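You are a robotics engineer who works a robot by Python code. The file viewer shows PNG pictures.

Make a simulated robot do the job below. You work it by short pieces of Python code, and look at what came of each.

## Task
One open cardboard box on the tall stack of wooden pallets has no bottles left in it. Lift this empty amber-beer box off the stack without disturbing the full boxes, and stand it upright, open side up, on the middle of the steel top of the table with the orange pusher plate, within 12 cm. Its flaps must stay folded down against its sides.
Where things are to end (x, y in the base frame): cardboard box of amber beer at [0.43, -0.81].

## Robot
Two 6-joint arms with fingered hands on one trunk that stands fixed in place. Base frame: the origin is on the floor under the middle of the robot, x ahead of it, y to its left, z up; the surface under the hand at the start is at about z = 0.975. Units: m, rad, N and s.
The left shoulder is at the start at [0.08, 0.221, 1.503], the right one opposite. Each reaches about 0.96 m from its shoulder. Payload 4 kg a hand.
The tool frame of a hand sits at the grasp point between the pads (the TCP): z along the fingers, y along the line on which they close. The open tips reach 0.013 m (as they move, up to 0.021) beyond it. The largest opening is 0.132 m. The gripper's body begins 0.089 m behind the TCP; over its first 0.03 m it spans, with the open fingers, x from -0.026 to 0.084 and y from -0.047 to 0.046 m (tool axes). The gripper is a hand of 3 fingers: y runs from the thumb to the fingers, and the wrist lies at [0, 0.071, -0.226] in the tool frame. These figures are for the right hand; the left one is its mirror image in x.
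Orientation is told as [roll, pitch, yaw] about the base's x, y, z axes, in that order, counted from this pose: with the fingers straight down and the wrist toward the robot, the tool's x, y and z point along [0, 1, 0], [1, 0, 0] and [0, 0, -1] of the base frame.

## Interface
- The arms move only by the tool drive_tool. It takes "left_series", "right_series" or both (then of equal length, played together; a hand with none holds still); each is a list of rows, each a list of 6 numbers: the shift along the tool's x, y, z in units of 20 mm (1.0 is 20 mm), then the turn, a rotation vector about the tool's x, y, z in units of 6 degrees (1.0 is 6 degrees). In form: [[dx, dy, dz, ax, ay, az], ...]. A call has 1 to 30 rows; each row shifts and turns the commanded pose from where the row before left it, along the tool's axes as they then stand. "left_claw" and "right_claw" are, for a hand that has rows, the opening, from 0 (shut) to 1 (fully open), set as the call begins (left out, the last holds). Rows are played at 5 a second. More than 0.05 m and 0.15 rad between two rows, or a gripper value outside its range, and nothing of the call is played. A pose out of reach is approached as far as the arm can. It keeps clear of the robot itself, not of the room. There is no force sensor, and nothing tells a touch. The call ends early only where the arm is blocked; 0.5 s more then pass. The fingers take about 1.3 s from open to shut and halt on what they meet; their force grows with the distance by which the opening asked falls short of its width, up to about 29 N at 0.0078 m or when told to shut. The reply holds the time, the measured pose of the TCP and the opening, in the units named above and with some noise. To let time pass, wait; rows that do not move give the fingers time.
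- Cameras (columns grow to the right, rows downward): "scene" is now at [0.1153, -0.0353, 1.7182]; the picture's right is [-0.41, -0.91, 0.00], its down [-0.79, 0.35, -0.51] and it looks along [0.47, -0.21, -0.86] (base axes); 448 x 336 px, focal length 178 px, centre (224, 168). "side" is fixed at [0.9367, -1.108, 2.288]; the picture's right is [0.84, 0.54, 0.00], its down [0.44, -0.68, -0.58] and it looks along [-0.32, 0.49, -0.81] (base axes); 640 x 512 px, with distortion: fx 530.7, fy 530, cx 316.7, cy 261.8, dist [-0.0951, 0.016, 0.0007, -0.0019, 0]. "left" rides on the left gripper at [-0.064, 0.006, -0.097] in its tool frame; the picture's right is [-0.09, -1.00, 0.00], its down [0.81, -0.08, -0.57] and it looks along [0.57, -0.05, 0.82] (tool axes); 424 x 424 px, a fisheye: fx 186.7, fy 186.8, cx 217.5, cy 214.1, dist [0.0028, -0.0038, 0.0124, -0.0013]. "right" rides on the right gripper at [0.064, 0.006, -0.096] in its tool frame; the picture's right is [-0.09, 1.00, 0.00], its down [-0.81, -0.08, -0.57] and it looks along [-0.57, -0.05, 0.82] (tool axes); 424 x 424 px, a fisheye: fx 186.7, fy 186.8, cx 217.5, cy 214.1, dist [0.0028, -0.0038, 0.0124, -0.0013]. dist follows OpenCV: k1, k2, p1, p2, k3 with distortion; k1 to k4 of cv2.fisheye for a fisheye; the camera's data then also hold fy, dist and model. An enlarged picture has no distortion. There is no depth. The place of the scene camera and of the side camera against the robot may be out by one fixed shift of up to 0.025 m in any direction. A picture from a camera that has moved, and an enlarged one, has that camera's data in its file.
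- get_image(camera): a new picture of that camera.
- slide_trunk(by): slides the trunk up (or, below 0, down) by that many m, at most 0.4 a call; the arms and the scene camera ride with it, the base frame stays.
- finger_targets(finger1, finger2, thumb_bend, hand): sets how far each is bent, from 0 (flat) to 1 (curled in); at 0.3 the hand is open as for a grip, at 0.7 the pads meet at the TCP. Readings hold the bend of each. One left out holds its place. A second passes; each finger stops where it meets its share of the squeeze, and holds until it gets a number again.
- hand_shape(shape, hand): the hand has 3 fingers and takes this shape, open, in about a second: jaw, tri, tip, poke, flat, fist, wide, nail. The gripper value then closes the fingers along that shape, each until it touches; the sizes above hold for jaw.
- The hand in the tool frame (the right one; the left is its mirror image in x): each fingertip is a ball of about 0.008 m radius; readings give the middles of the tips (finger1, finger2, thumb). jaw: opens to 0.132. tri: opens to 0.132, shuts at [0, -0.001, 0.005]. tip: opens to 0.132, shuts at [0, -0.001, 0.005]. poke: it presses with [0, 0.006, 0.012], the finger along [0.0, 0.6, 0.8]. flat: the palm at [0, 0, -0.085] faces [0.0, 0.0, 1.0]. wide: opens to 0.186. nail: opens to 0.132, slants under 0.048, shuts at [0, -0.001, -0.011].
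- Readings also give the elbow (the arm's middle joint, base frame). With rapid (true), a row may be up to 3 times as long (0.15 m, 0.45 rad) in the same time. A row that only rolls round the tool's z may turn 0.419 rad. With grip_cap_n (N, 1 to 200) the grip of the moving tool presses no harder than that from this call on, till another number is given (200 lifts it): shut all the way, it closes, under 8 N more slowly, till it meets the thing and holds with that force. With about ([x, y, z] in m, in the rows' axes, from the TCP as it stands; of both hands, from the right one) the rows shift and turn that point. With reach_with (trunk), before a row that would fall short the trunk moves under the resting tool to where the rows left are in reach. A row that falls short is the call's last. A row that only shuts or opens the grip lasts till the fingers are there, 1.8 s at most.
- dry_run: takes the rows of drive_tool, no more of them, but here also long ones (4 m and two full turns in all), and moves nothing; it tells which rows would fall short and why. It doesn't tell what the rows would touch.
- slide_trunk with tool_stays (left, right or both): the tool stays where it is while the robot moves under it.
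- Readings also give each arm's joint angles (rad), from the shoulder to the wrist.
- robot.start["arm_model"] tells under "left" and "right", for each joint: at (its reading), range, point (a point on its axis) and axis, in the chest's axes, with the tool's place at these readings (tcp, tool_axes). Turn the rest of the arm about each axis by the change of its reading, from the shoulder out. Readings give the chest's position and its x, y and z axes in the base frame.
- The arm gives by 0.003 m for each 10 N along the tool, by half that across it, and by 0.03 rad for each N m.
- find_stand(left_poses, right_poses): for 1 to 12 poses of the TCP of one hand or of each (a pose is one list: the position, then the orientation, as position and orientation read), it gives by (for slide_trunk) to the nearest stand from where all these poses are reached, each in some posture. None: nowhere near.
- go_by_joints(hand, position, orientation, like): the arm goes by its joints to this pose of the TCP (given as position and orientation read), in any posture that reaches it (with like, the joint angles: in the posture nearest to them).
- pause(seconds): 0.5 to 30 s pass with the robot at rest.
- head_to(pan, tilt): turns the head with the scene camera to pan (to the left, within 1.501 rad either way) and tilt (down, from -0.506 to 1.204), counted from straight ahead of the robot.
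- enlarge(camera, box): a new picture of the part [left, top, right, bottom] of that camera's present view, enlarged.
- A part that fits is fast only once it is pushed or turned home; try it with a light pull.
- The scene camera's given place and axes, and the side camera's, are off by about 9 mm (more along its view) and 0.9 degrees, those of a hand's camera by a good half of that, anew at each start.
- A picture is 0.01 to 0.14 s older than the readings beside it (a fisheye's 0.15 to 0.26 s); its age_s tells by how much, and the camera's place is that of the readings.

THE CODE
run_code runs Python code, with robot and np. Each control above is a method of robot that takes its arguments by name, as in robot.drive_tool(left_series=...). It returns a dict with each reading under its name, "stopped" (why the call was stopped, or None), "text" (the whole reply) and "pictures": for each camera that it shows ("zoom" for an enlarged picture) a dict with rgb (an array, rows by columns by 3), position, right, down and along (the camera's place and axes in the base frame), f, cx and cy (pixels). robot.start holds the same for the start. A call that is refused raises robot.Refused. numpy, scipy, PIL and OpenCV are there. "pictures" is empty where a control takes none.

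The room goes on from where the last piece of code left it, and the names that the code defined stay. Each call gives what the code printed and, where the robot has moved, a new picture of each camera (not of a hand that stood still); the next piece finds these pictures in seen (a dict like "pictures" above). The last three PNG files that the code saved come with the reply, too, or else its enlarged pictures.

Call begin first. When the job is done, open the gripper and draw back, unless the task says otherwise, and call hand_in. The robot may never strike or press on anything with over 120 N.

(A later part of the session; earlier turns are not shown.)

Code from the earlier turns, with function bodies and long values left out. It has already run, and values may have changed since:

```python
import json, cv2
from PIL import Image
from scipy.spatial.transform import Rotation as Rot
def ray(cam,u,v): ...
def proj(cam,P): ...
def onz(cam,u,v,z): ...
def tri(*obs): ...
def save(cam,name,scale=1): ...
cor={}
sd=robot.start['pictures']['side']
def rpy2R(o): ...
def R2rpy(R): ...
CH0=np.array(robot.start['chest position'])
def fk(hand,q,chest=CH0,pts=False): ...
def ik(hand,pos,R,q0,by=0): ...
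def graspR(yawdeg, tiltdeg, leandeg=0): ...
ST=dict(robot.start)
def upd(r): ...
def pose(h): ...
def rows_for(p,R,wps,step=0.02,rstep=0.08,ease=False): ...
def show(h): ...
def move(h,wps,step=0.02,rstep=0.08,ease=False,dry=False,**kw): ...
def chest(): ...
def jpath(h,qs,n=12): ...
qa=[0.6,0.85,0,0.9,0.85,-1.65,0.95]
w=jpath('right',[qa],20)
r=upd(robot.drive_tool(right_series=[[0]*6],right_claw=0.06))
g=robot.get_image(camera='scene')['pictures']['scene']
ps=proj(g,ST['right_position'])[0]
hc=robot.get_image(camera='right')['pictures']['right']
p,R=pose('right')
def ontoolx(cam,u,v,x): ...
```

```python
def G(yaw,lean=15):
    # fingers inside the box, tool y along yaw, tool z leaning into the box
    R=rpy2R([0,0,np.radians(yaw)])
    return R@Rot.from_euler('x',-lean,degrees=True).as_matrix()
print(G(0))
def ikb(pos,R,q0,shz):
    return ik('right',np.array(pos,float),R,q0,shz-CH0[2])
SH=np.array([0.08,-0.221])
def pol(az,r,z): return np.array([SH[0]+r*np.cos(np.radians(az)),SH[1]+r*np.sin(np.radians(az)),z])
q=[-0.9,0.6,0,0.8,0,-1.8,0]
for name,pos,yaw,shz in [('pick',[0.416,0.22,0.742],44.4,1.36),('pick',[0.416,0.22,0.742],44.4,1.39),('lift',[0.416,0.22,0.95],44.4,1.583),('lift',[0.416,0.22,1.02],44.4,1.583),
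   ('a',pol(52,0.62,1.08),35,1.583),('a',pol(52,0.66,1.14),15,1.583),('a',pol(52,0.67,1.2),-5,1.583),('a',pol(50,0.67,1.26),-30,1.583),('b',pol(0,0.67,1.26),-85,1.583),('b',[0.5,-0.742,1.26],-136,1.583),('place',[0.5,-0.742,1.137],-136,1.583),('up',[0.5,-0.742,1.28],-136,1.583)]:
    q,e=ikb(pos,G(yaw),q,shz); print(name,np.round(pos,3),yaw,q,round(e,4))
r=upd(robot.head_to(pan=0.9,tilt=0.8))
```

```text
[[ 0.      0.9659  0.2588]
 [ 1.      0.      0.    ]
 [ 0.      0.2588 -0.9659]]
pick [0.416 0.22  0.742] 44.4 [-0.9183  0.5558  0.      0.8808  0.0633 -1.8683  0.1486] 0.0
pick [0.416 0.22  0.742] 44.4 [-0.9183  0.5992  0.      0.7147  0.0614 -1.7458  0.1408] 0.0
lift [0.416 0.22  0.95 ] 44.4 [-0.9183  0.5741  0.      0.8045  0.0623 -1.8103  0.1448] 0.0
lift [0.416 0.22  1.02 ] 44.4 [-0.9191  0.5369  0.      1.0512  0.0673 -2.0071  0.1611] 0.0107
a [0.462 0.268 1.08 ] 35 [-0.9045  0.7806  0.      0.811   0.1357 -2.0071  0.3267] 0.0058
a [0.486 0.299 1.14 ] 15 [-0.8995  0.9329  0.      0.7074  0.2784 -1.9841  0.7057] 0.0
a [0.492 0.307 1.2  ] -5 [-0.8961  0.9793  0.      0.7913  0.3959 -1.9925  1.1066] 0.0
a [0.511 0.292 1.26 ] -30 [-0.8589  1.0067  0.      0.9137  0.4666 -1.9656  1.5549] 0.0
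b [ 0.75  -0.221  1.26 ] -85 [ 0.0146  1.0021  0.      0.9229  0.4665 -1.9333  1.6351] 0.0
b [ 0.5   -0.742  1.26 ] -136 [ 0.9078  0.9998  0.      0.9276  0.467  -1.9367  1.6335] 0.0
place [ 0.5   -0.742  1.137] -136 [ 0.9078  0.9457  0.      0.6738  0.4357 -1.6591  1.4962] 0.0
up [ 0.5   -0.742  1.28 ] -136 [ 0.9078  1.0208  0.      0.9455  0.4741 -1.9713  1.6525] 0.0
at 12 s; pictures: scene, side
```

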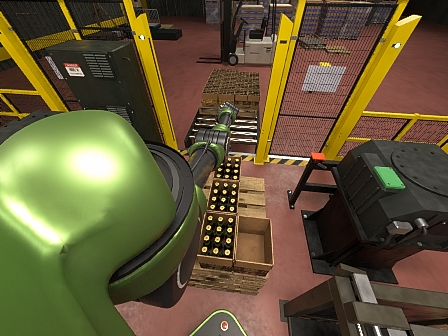

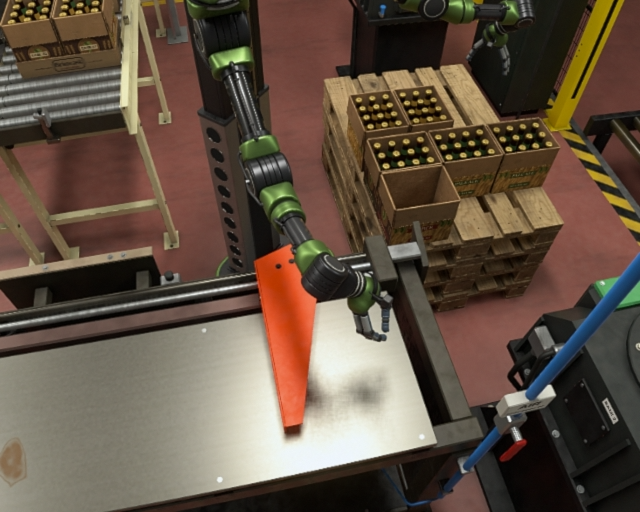

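```python
print(onz(sd,492,117,0),onz(sd,548,110,0),onz(sd,355,78,0),onz(sd,443,66,0))
ql=[1.2,1.22,0,0.38,-0.49,-1.95,-0.82]
w=jpath('left',[ql],14); print(w[-1][0])
move('left',w,0.04,0.12)
r=upd(robot.head_to(pan=0.45,tilt=1.1))
qb=[-0.3,0.8,0,0.9,0.45,-1.8,0.6]
qc,e=ikb([0.416,0.22,1.03],G(44.4,25),[-0.9,0.6,0,0.8,0,-1.8,0],1.583); print(qc,e)
w=jpath('right',[qb,qc],15)
for p,R in w[::3]: print(p)
```

```text
[0.3957 1.9284 0.    ] [0.6983 2.2288 0.    ] [-0.5974  1.7901  0.    ] [-0.1284  2.2856  0.    ]
[0.2896 0.8836 1.228 ]
left pos [0.287, 0.8816, 1.2272] rpy [ 5.9 -6.6 25.2] w 0.1317 q [1.203, 1.169, 0.0, 0.48, -0.496, -1.99, -0.848] t 15.3
  err [-0.0026 -0.002  -0.0008] [ 0.056  -0.1129 -0.0215]
[-0.9295  0.3952  0.      1.3232  0.0435 -1.9767  0.1665] 6.065476621627984e-14
[ 0.7578 -0.4902  1.1894]
[ 0.7872 -0.376   1.1749]
[ 0.7969 -0.2596  1.1614]
[ 0.7871 -0.1444  1.1487]
[ 0.7585 -0.0337  1.1368]
[0.7128 0.0567 1.1207]
[0.6573 0.1122 1.0964]
[0.596  0.1571 1.0744]
[0.5308 0.1908 1.0548]
[0.464  0.213  1.0378]
at 17 s; pictures: scene, left, side
```

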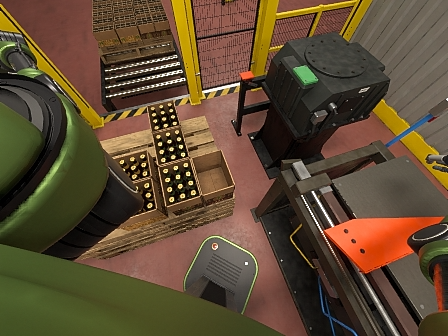

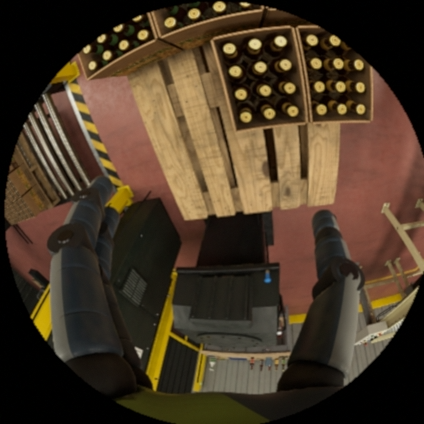

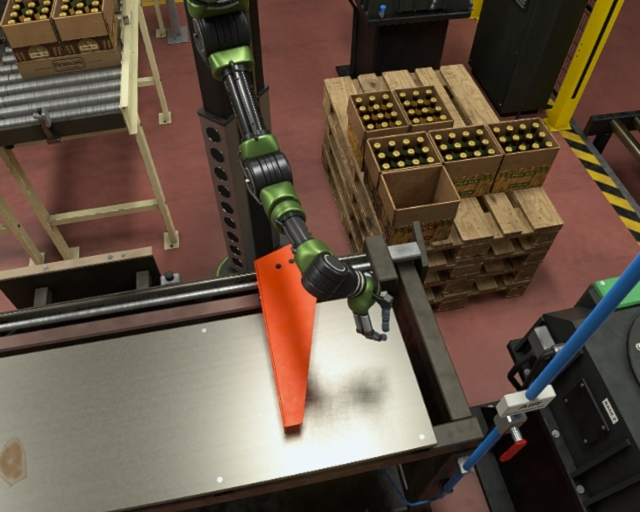

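```python
ref_side=robot.enlarge(camera='side', box=[320,60,580,320])['pictures']['zoom']
qb=[-0.5,0.9,0,0.9,0.45,-1.8,0.6]
qc,e=ikb([0.416,0.22,0.99],G(44.4,15),[-0.9,0.6,0,0.8,0,-1.8,0],1.583); print(qc,e)
w=jpath('right',[qb],18)
move('right',w,0.05,0.12,right_claw=0.55)
w=jpath('right',[qc],12)
move('right',w,0.04,0.12)
robot.pause(seconds=0.5)
h1=robot.get_image(camera='right')['pictures']['right']; save(h1,'a.png',2.5)
```

```text
[-0.9183  0.5358  0.      0.9884  0.0653 -1.9557  0.1546] 2.274634132898569e-07
right pos [0.7013, 0.1753, 1.2009] rpy [ 23.1 -24.6 -12.3] w 0.0718 q [-0.492, 0.883, 0.0, 0.935, 0.447, -1.819, 0.599] t 20.8
  err [-0.0012 -0.0038  0.0003] [-0.2891 -0.2     0.0646]
right pos [0.4192, 0.229, 0.9874] rpy [  0.3 -15.   44.5] w 0.0718 q [-0.918, 0.553, 0.0, 0.96, 0.07, -1.941, 0.148] t 24.0
  err [ 0.0003  0.004  -0.0002] [0.2056 0.1855 0.1357]
at 24 s; pictures: scene, right, side, a.png
```

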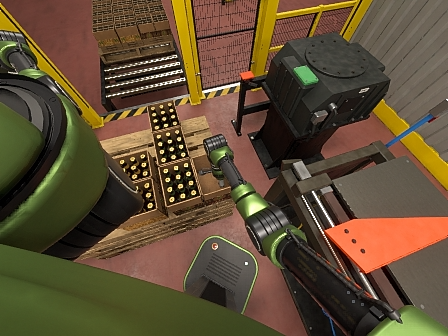

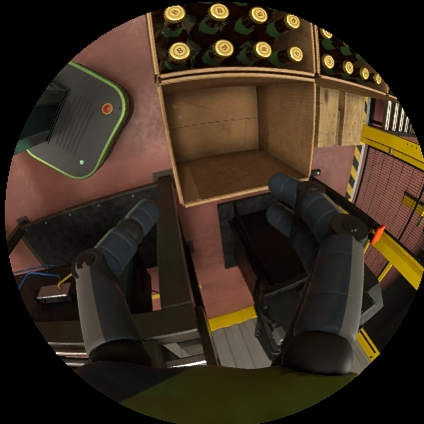

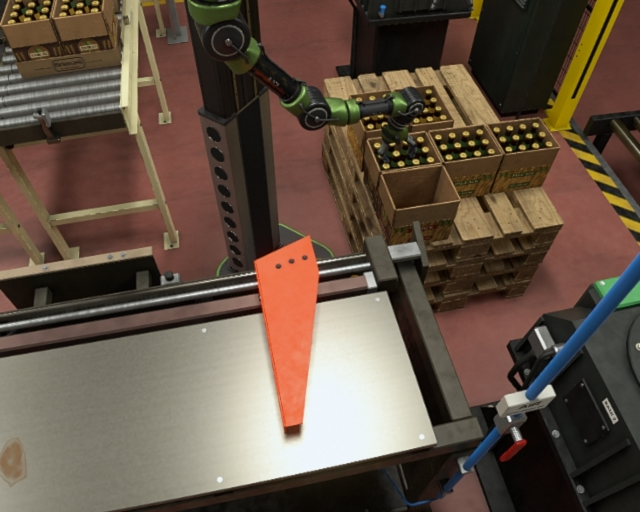

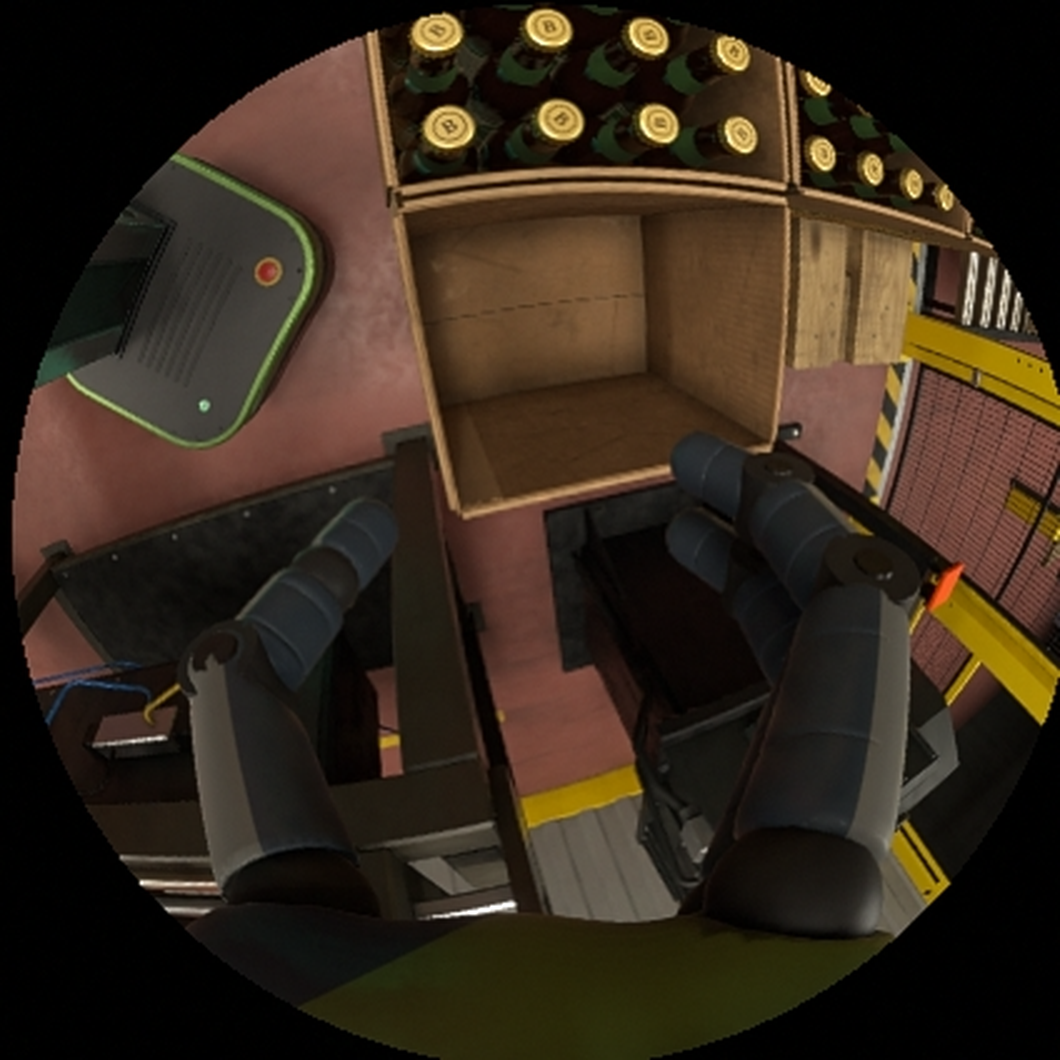

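```python
H1={'B':(460,512),'C':(402,210),'D':(785,203),'A':(773,447)}
for k,(u,v) in H1.items(): print(k,onz(h1,u/2.5,v/2.5,0.81),cor[k])
r=upd(robot.slide_trunk(by=-0.12)); show('right'); show('left'); print(ST['chest position'])
robot.pause(seconds=0.5)
h2=robot.get_image(camera='right')['pictures']['right']; save(h2,'a.png',2.5)
```

```text
B [0.4717 0.1451 0.81  ] [0.4851 0.1478 0.8117]
C [0.3351 0.2825 0.81  ] [0.3473 0.2935 0.8006]
D [0.5146 0.462  0.81  ] [0.5324 0.4688 0.8092]
A [0.6539 0.3253 0.81  ] [0.6685 0.3269 0.8121]
right pos [0.4188, 0.228, 0.869] rpy [  0.3 -15.   44.5] w 0.0718 q [-0.92, 0.555, 0.0, 0.958, 0.07, -1.941, 0.154] t 26.7
left pos [0.2879, 0.882, 1.1082] rpy [ 5.9 -6.6 25.2] w 0.1317 q [1.201, 1.161, 0.0, 0.504, -0.499, -2.002, -0.852] t 26.7
[0.0042, 0.0043, 1.4628]
at 27 s; pictures: scene, right, left, side, a.png
```

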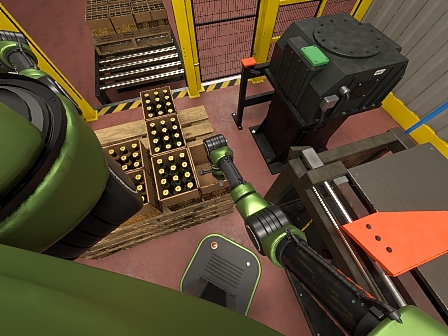

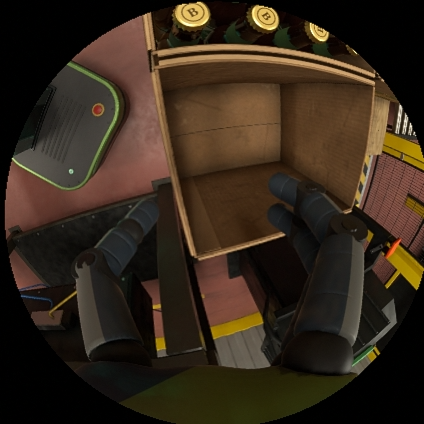

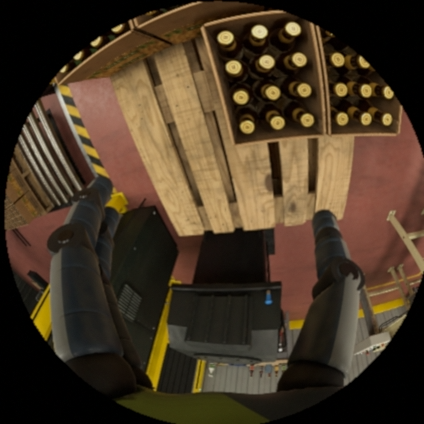

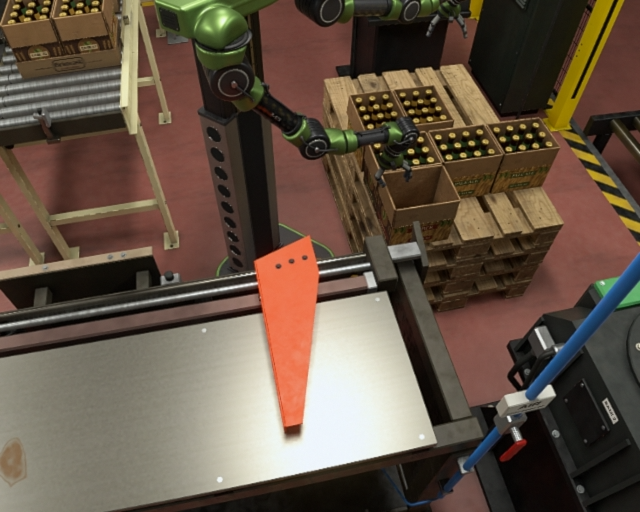

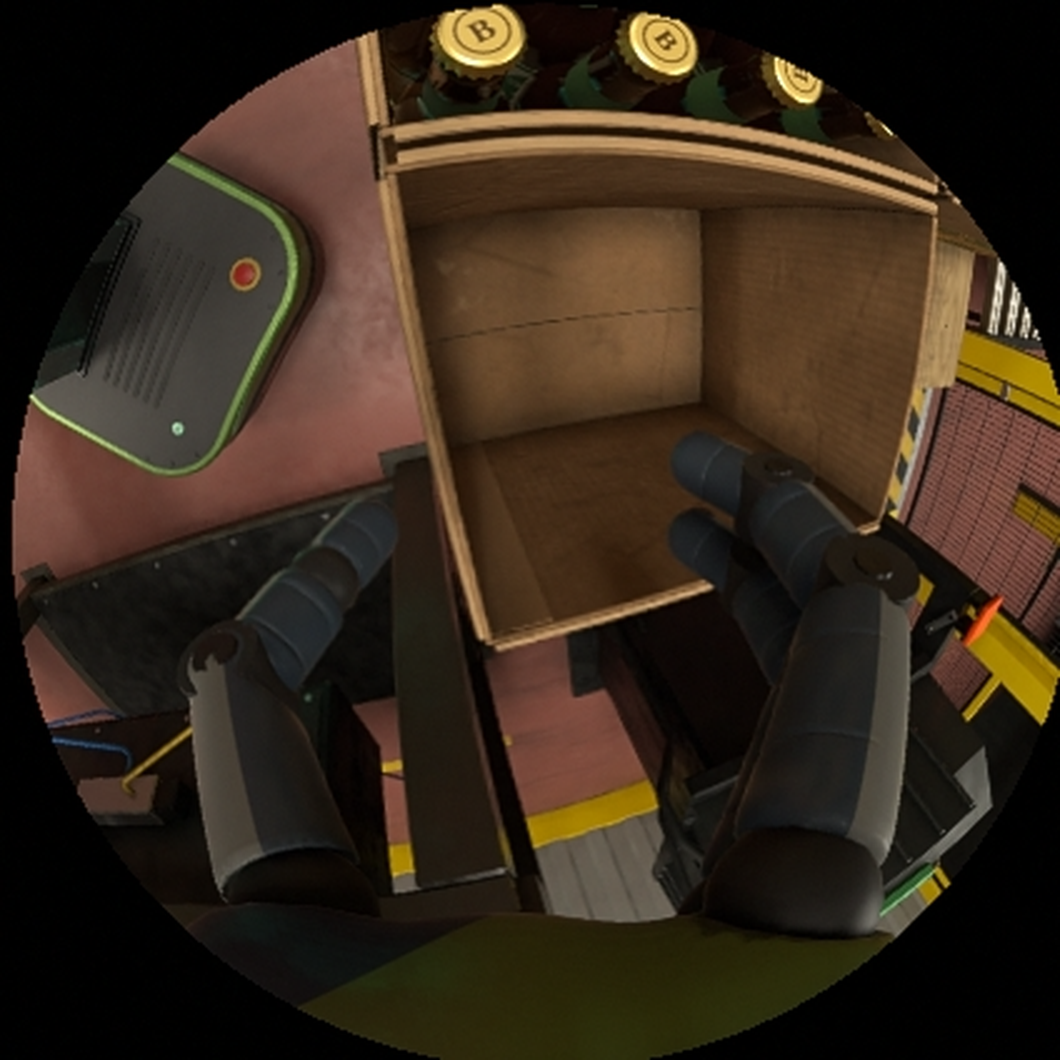

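```python
H1={'B':(461,511),'C':(403,209),'D':(785,203),'A':(773,447)}
H2={'B':(489,640),'C':(393,171),'D':(934,207),'A':(876,527)}
c2={}
for k in H1:
    P,e=tri((h1,H1[k][0]/2.5,H1[k][1]/2.5),(h2,H2[k][0]/2.5,H2[k][1]/2.5)); c2[k]=P; print(k,P,e,onz(h2,H2[k][0]/2.5,H2[k][1]/2.5,0.812))
for a,b in ['AB','BC','CD','DA']: print(a,b,np.linalg.norm(c2[a]-c2[b]), np.degrees(np.arctan2(*(c2[a]-c2[b])[[1,0]])))
p,R=pose('right'); T=[p+R@np.array(t) for t in ST['right_fingertips']]
print(proj(h2,T)*2.5)
im=cv2.resize(h2['rgb'],None,fx=2.5,fy=2.5,interpolation=cv2.INTER_CUBIC)
for u,v in proj(h2,T)*2.5: cv2.circle(im,(int(u),int(v)),29,(0,255,0),1)
Image.fromarray(im[350:700,280:800]).resize((1040,700)).save('a.png')
z=robot.enlarge(camera='right',box=[135,30,215,110])['pictures']['zoom']; save(z,'b.png',2)
```

```text
B [0.4696 0.148  0.8151] [0.0003353925626031164, 0.0003353925626030733] [0.4715 0.1455 0.812 ]
C [0.3326 0.2852 0.7852] [0.0003092421745212628, 0.00030924217452126196] [0.3368 0.2811 0.812 ]
D [0.5099 0.4568 0.8175] [0.0005757590406213735, 0.0005757590406215312] [0.515  0.4646 0.812 ]
A [0.6487 0.3223 0.8151] [0.0017669503504542886, 0.0017669503504542563] [0.655  0.3219 0.812 ]
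A B 0.2499937406350475 44.22701458028751
B C 0.1961692181683312 -45.06833348173851
C D 0.24882710707732533 -135.9346318001683
D A 0.193271324164022 135.9047492009688
[[713.8826 456.4908]
 [704.3197 535.3253]
 [375.1208 527.3199]]
at 27 s; pictures: a.png, b.png
```

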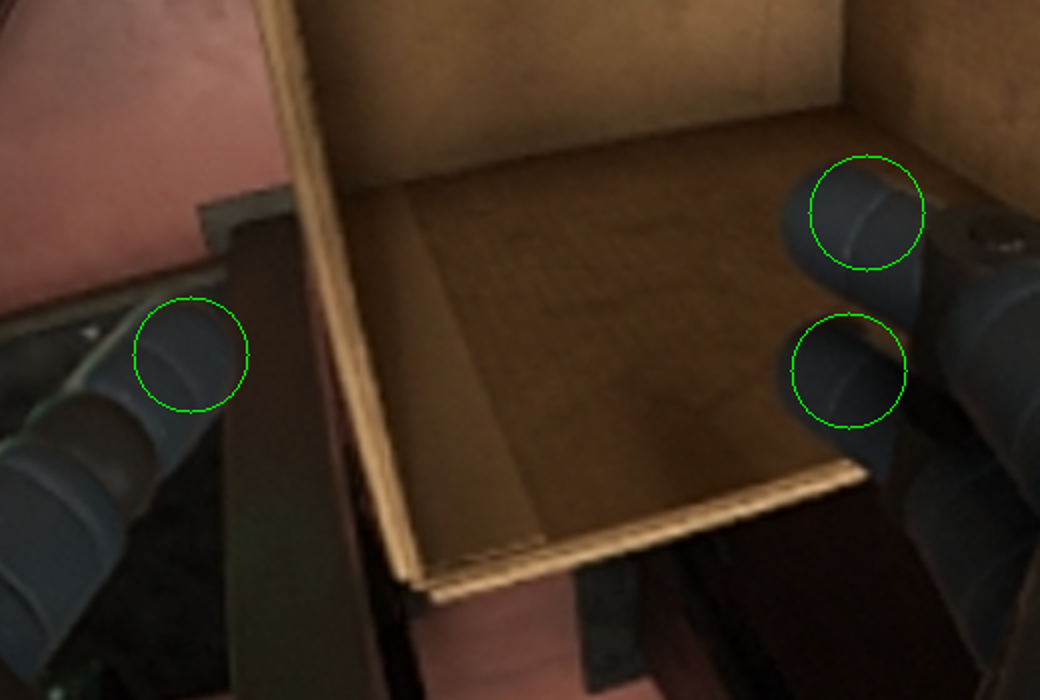

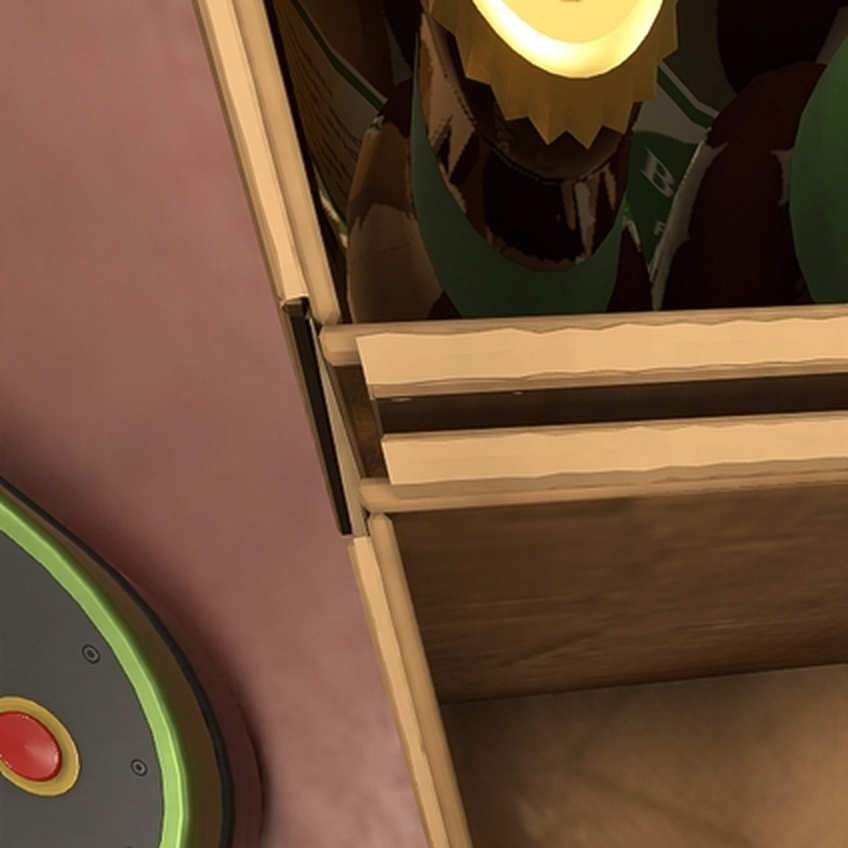

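```python
Rg=G(44.5,15)
move('right',[(np.array([0.404,0.215,0.835]),Rg)],0.012)
r=upd(robot.slide_trunk(by=-0.07)); show('right'); show('left'); print(ST['chest position'])
robot.pause(seconds=0.5)
h3=robot.get_image(camera='right')['pictures']['right']; save(h3,'a.png',2.5)
z=robot.enlarge(camera='side', box=[355,130,475,250])['pictures']['zoom']; save(z,'b.png',1.5)
```

```text
right pos [0.4053, 0.2148, 0.8349] rpy [  0.3 -15.   44.5] w 0.0718 q [-0.923, 0.506, 0.0, 0.934, 0.07, -1.868, 0.15] t 29.4
  err [ 0.0013 -0.0002 -0.0001] [0.2049 0.2654 0.0504]
right pos [0.4056, 0.214, 0.7645] rpy [  0.3 -15.   44.5] w 0.0718 q [-0.923, 0.504, 0.0, 0.937, 0.07, -1.869, 0.152] t 30.7
left pos [0.2886, 0.8828, 1.0377] rpy [ 6.  -6.8 25.2] w 0.1317 q [1.201, 1.162, 0.0, 0.497, -0.497, -1.997, -0.85] t 30.7
[0.003, 0.0038, 1.394]
at 31 s; pictures: scene, right, left, side, a.png, b.png
```

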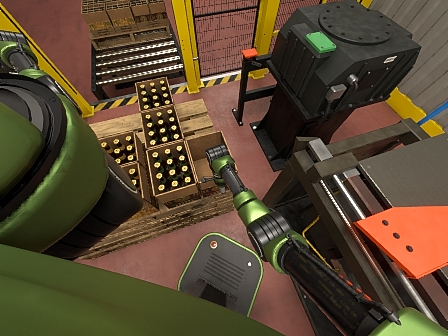

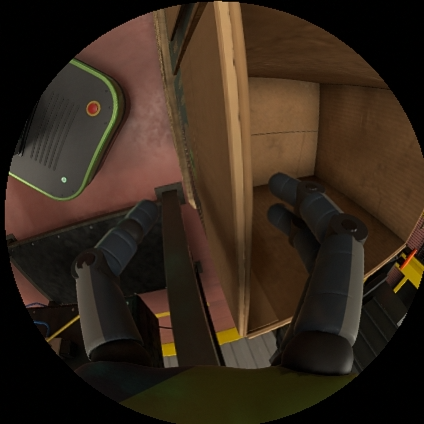

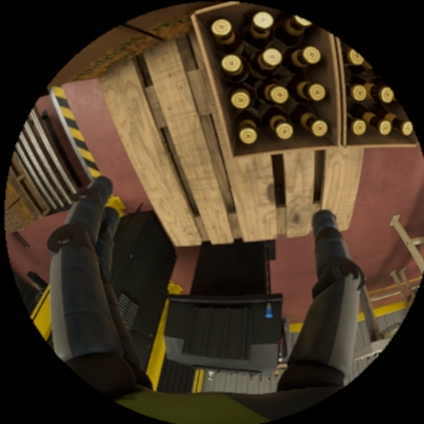

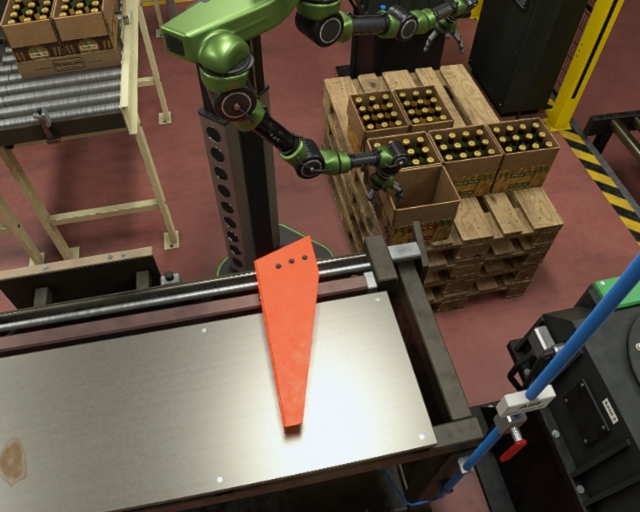

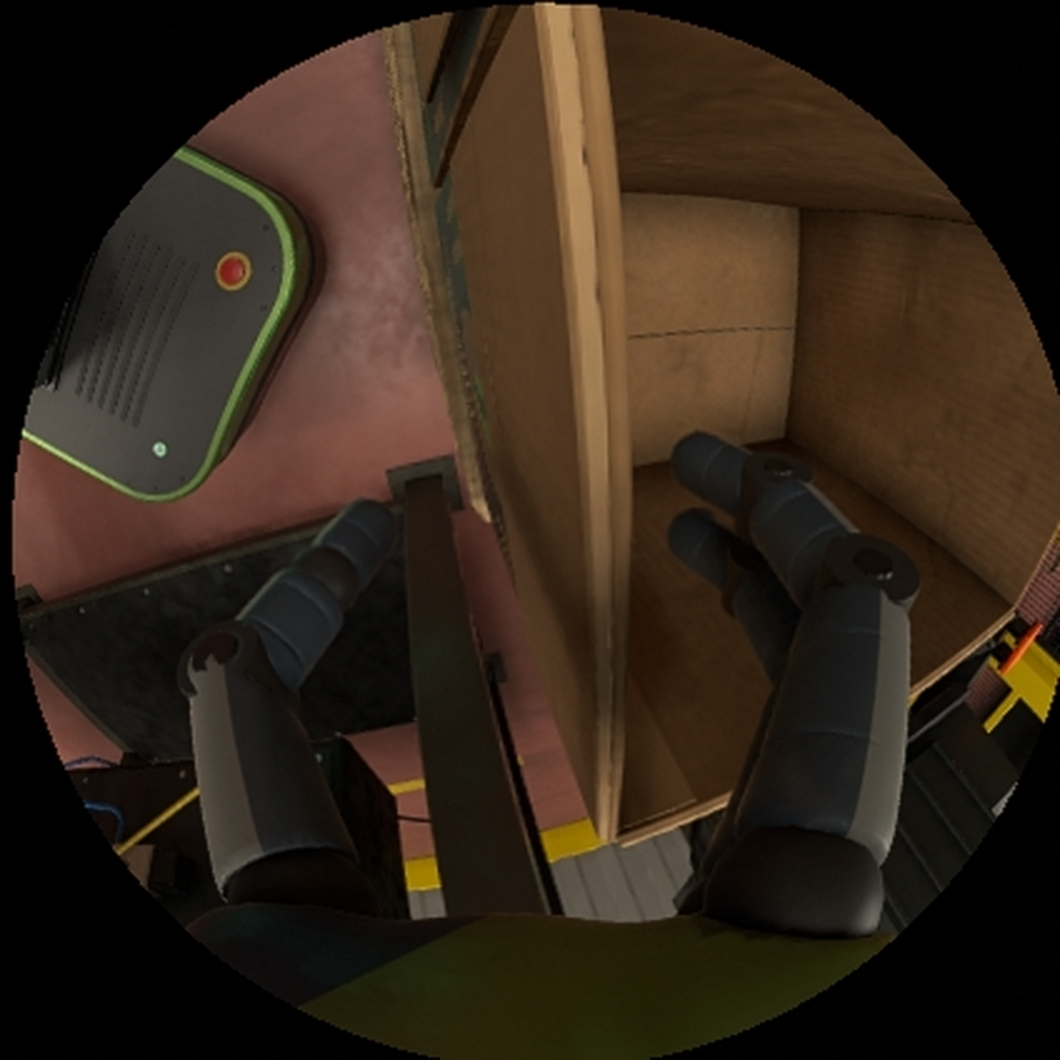

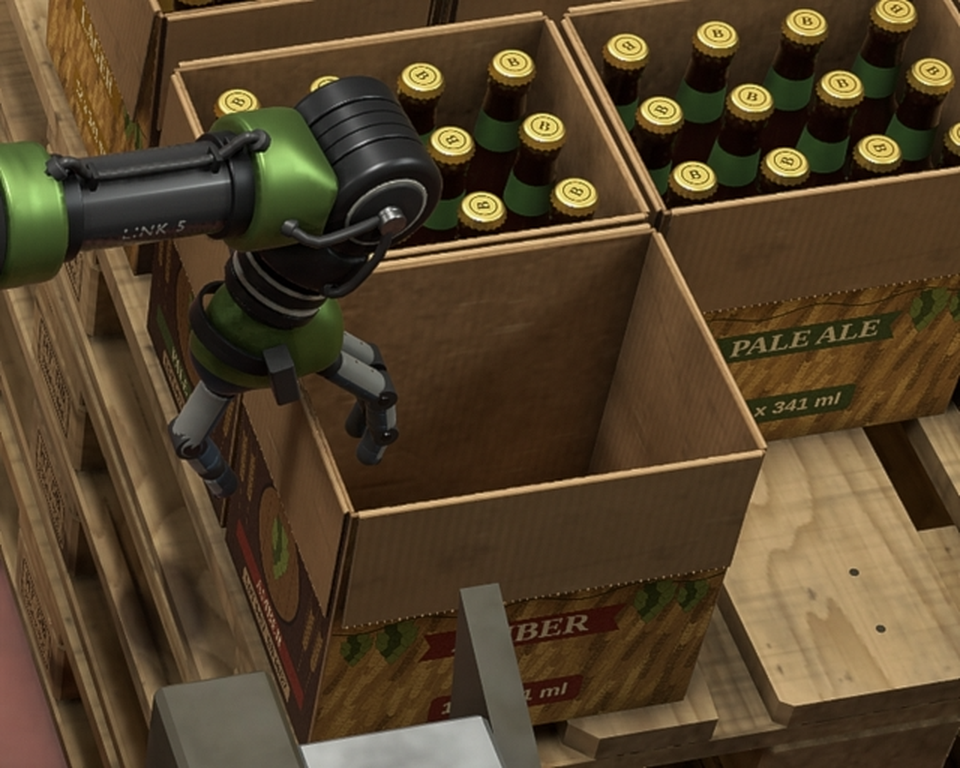

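```python
P,e=tri((h1,461/2.5,511/2.5),(h2,489/2.5,640/2.5),(h3,613/2.5,838/2.5)); print(P,e)
p,R=pose('right')
u_=np.array([np.cos(np.radians(44.5)),np.sin(np.radians(44.5)),0])
for n,(u,v) in [('out',(572,350)),('in',(629,350)),('out',(590,650)),('in',(627,650)),('out',(537,20)),('in',(602,20))]:
    Q=onz(h3,u/2.5,v/2.5,P[2]); print(n,Q,R.T@(Q-p),(Q-p)@u_)
move('right',[(np.array([0.404,0.2145,0.748]),Rg)],0.006)
r=upd(robot.drive_tool(right_series=[[0]*6],right_claw=0.22)); show('right')
robot.pause(seconds=0.5)
h4=robot.get_image(camera='right')['pictures']['right']; save(h4,'a.png',2.5)
```

```text
[0.4712 0.1474 0.8127] [0.0004884234565987169, 0.0013215135101404861, 0.0017038226277220976]
out [0.3655 0.2484 0.8127] [ 0.0529  0.0081 -0.0474] -0.004443644428644731
in [0.3706 0.2524 0.8127] [ 0.0522  0.0142 -0.0457] 0.0019029577147041087
out [0.3969 0.2165 0.8127] [ 0.0081  0.0082 -0.0476] -0.004418016329415813
in [0.4033 0.219  0.8127] [ 0.0055  0.0142 -0.046 ] 0.0018473925176461538
out [0.3408 0.2733 0.8127] [ 0.088   0.0079 -0.0472] -0.004623832927616284
in [0.3451 0.2782 0.8127] [ 0.0885  0.0142 -0.0455] 0.00186830633896138
right pos [0.4019, 0.2148, 0.7488] rpy [ -0.3 -15.1  44.6] w 0.0718 q [-0.932, 0.52, 0.0, 0.864, 0.063, -1.81, 0.159] t 32.3
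  err [-0.0021  0.0003  0.0008] [-0.1884 -0.2819 -0.0131]
right pos [0.4019, 0.2148, 0.7488] rpy [ -0.3 -15.1  44.7] w 0.028 q [-0.932, 0.52, 0.0, 0.864, 0.063, -1.81, 0.159] t 34.0
at 34 s; pictures: scene, right, side, a.png
```

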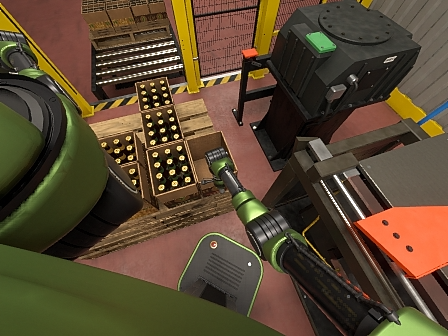

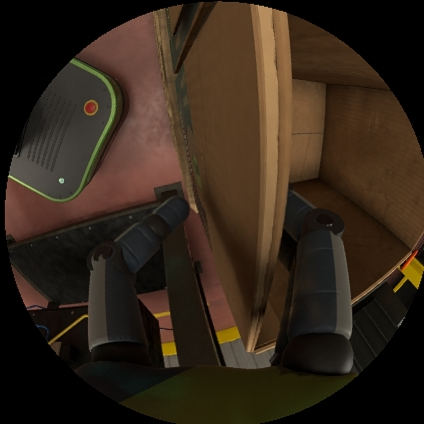

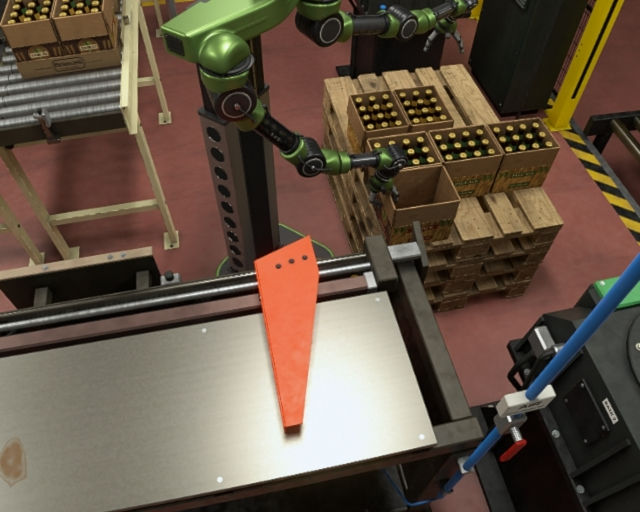

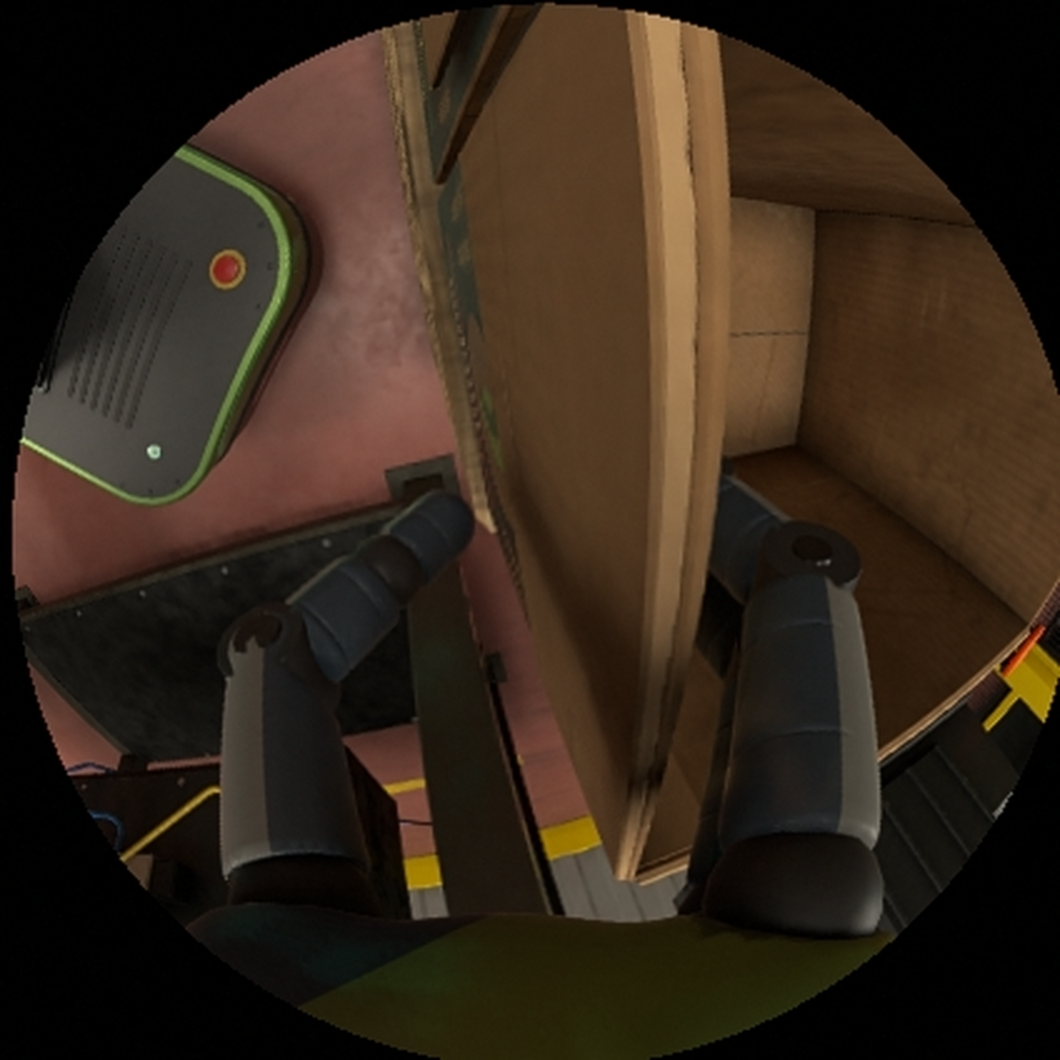

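```python
r=upd(robot.drive_tool(right_series=[[0]*6],right_claw=0.0,grip_cap_n=24)); 
r=upd(robot.pause(seconds=0.6)); show('right'); print(ST['right_fingertips'],ST['right_bend'])
h5=robot.get_image(camera='right')['pictures']['right']; save(h5,'a.png',2)
z=robot.enlarge(camera='side', box=[355,130,475,250])['pictures']['zoom']; save(z,'b.png',1.5)
```

```text
right pos [0.4019, 0.2148, 0.7484] rpy [ -0.4 -15.1  44.6] w 0.0031 q [-0.934, 0.52, 0.0, 0.86, 0.061, -1.81, 0.159] t 36.9
[[0.0123, 0.0089, 0.0053], [-0.0119, 0.0089, 0.005], [-0.0003, -0.008, 0.0031]] [0.7, 0.7, 0.69]
at 37 s; pictures: scene, right, side, a.png, b.png
```

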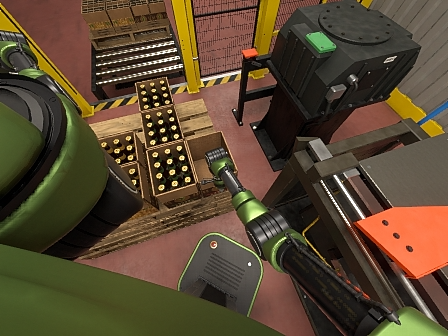

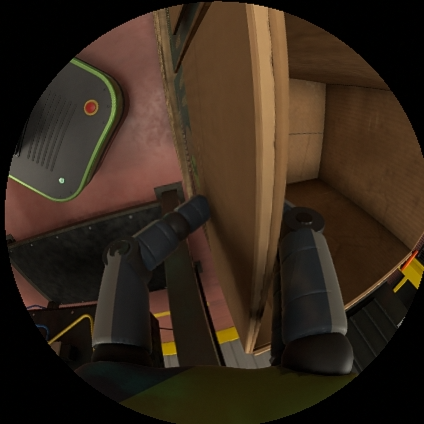

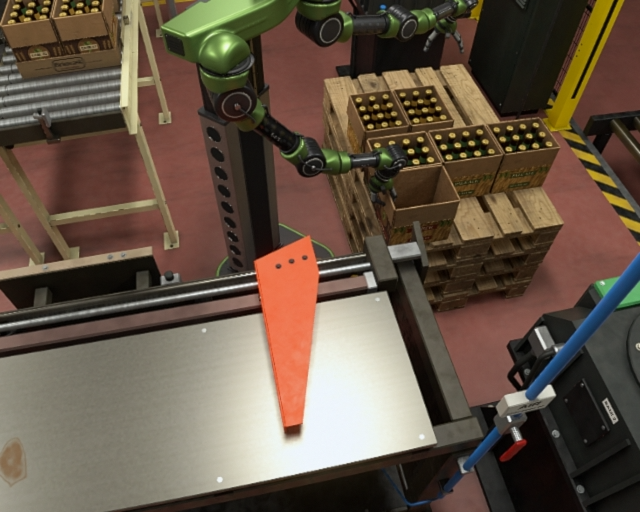

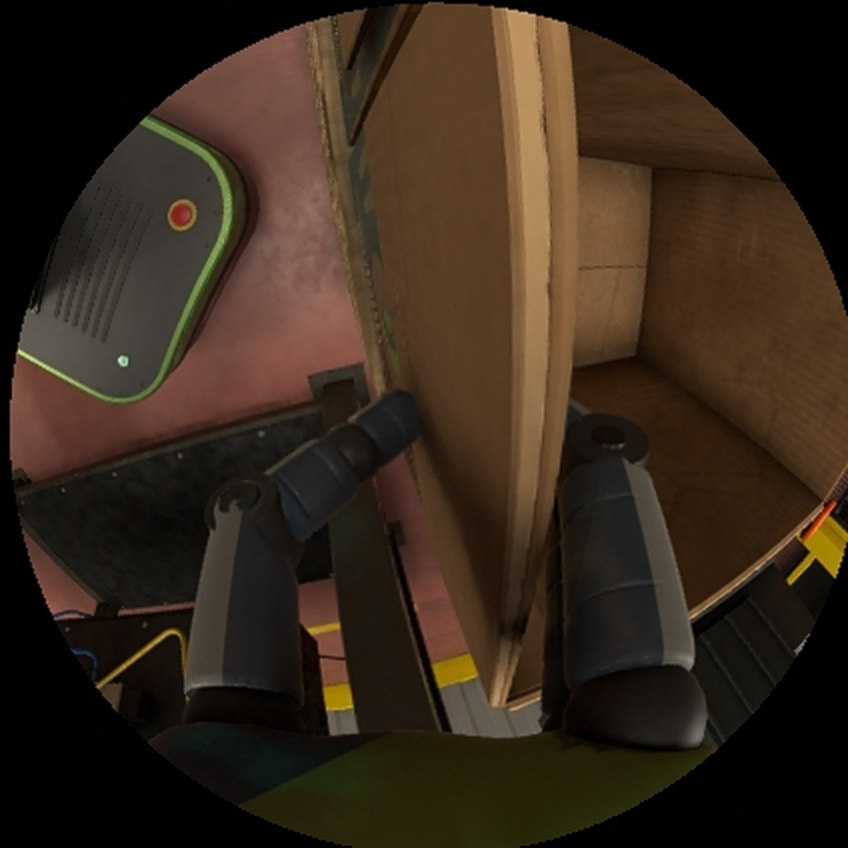

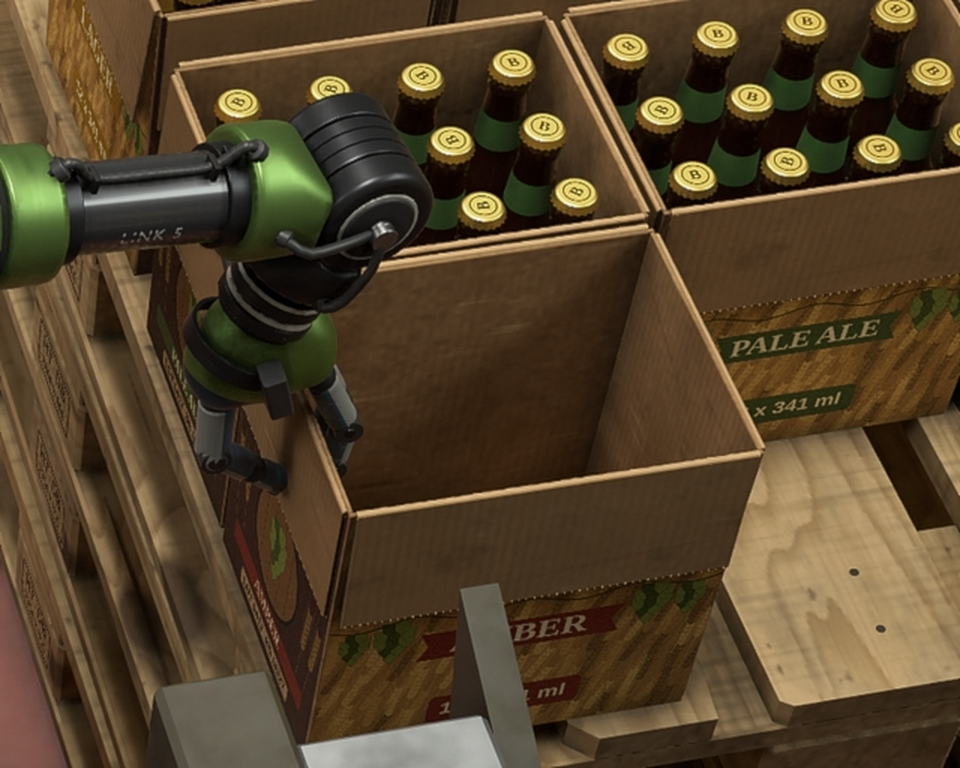

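```python
p,R=pose('right'); p_grip=p.copy(); R_grip=R.copy()
nAB=np.array([0.70,-0.715,0])
move('right',[(p+[0,0,0.008]+0.002*nAB,R),(p+[0,0,0.03]+0.015*nAB,R)],0.004)
r=upd(robot.pause(seconds=0.6))
h6=robot.get_image(camera='right')['pictures']['right']; save(h6,'a.png',2)
z6=robot.enlarge(camera='side', box=[355,130,475,250])['pictures']['zoom']; save(z6,'b.png',1.5)
```

```text
right pos [0.4144, 0.2049, 0.7771] rpy [ -0.2 -14.7  44.6] w 0.0035 q [-0.904, 0.492, 0.0, 0.993, 0.052, -1.922, 0.136] t 39.7
  err [ 0.002   0.0008 -0.0013] [-0.2036  0.443  -0.0131]
at 40 s; pictures: scene, right, side, a.png, b.png
```

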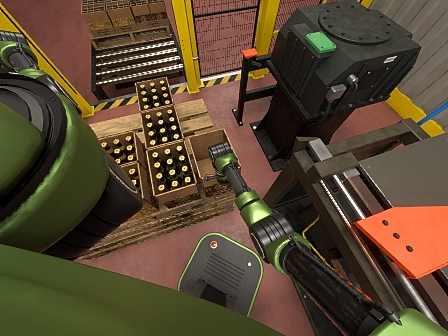

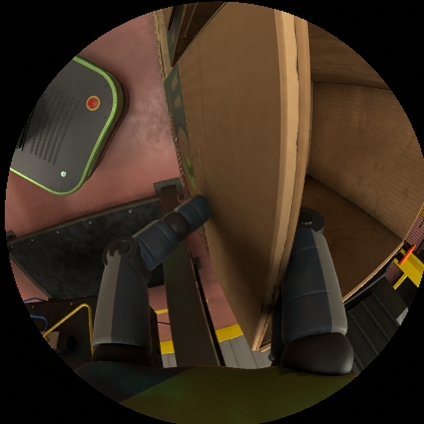

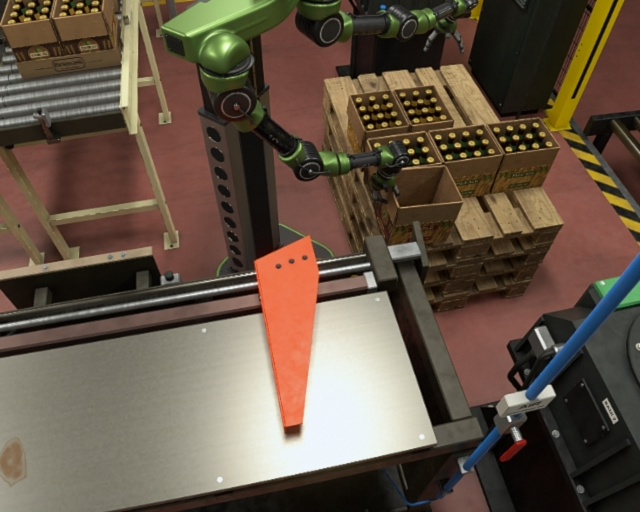

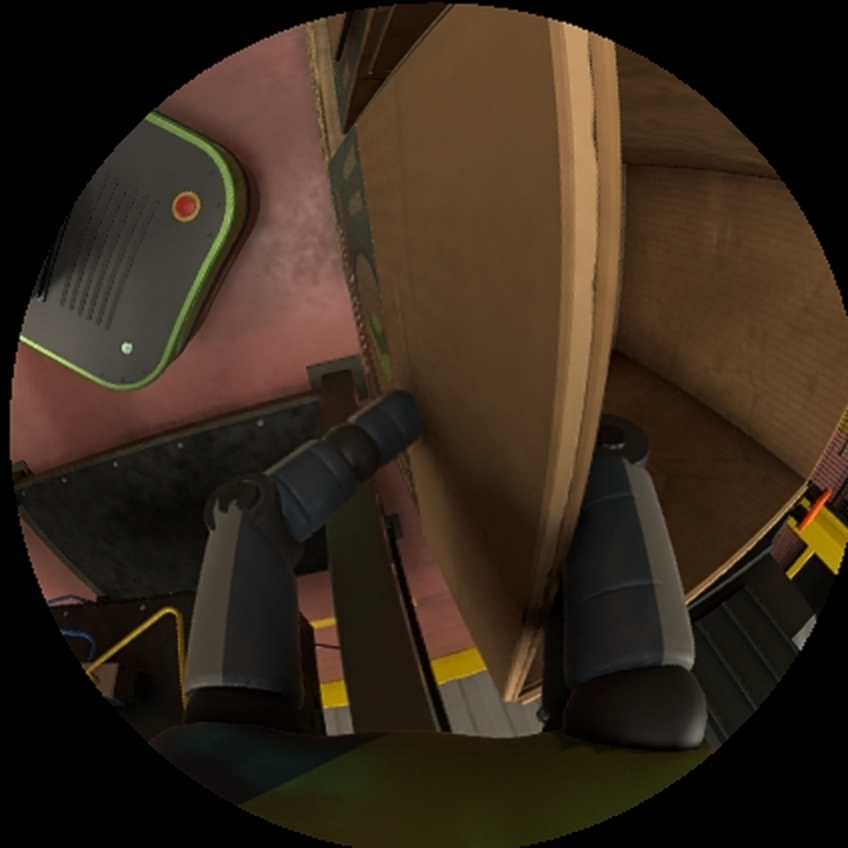

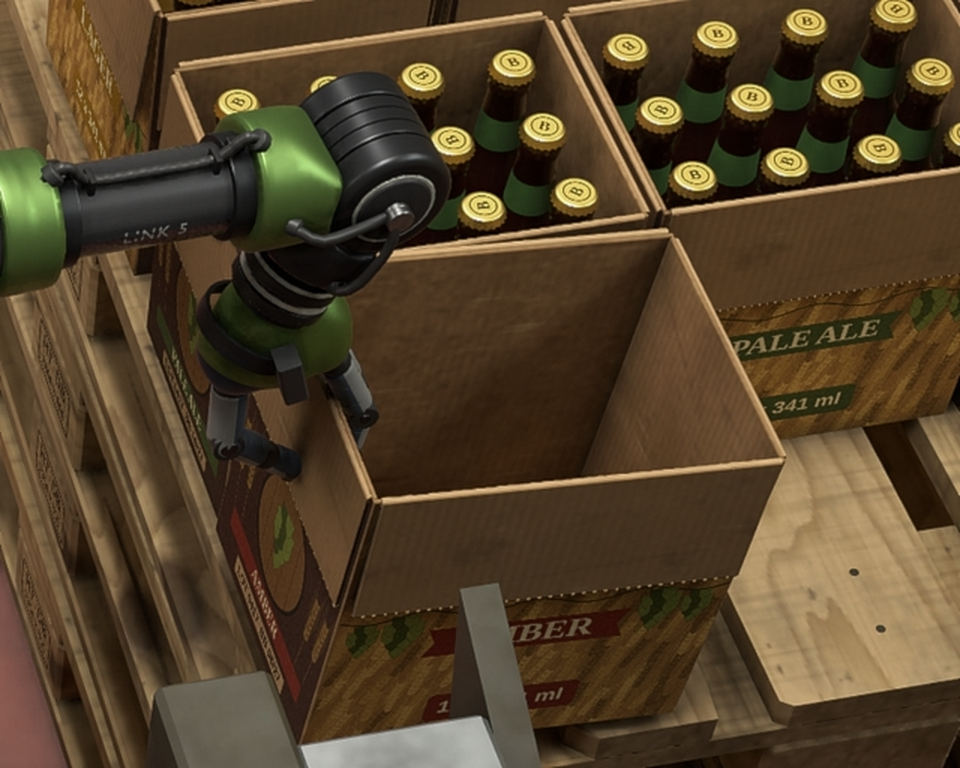

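```python
p,R=pose('right')
move('right',[(p+[0,0,0.02]+0.012*nAB,G(44.5,19))],0.005,0.02)
r=upd(robot.slide_trunk(by=0.06)); show('right')
r=upd(robot.pause(seconds=0.6))
h7=robot.get_image(camera='right')['pictures']['right']; save(h7,'a.png',2)
z7=robot.enlarge(camera='side', box=[355,130,475,250])['pictures']['zoom']; save(z7,'b.png',1.5)
c7=robot.enlarge(camera='scene', box=[170,115,270,205])['pictures']['zoom']; save(c7,'c.png',2)
```

```text
right pos [0.4232, 0.1948, 0.7981] rpy [ -0.3 -18.6  44.6] w 0.0035 q [-0.881, 0.415, 0.0, 1.176, 0.037, -1.958, 0.113] t 41.7
  err [ 0.0003 -0.0019  0.0006] [-0.4591  0.0796  0.041 ]
right pos [0.4224, 0.1944, 0.8579] rpy [ -0.2 -18.8  44.6] w 0.0035 q [-0.883, 0.414, 0.0, 1.182, 0.038, -1.96, 0.115] t 43.1
at 44 s; pictures: scene, right, left, side, a.png, b.png, c.png
```

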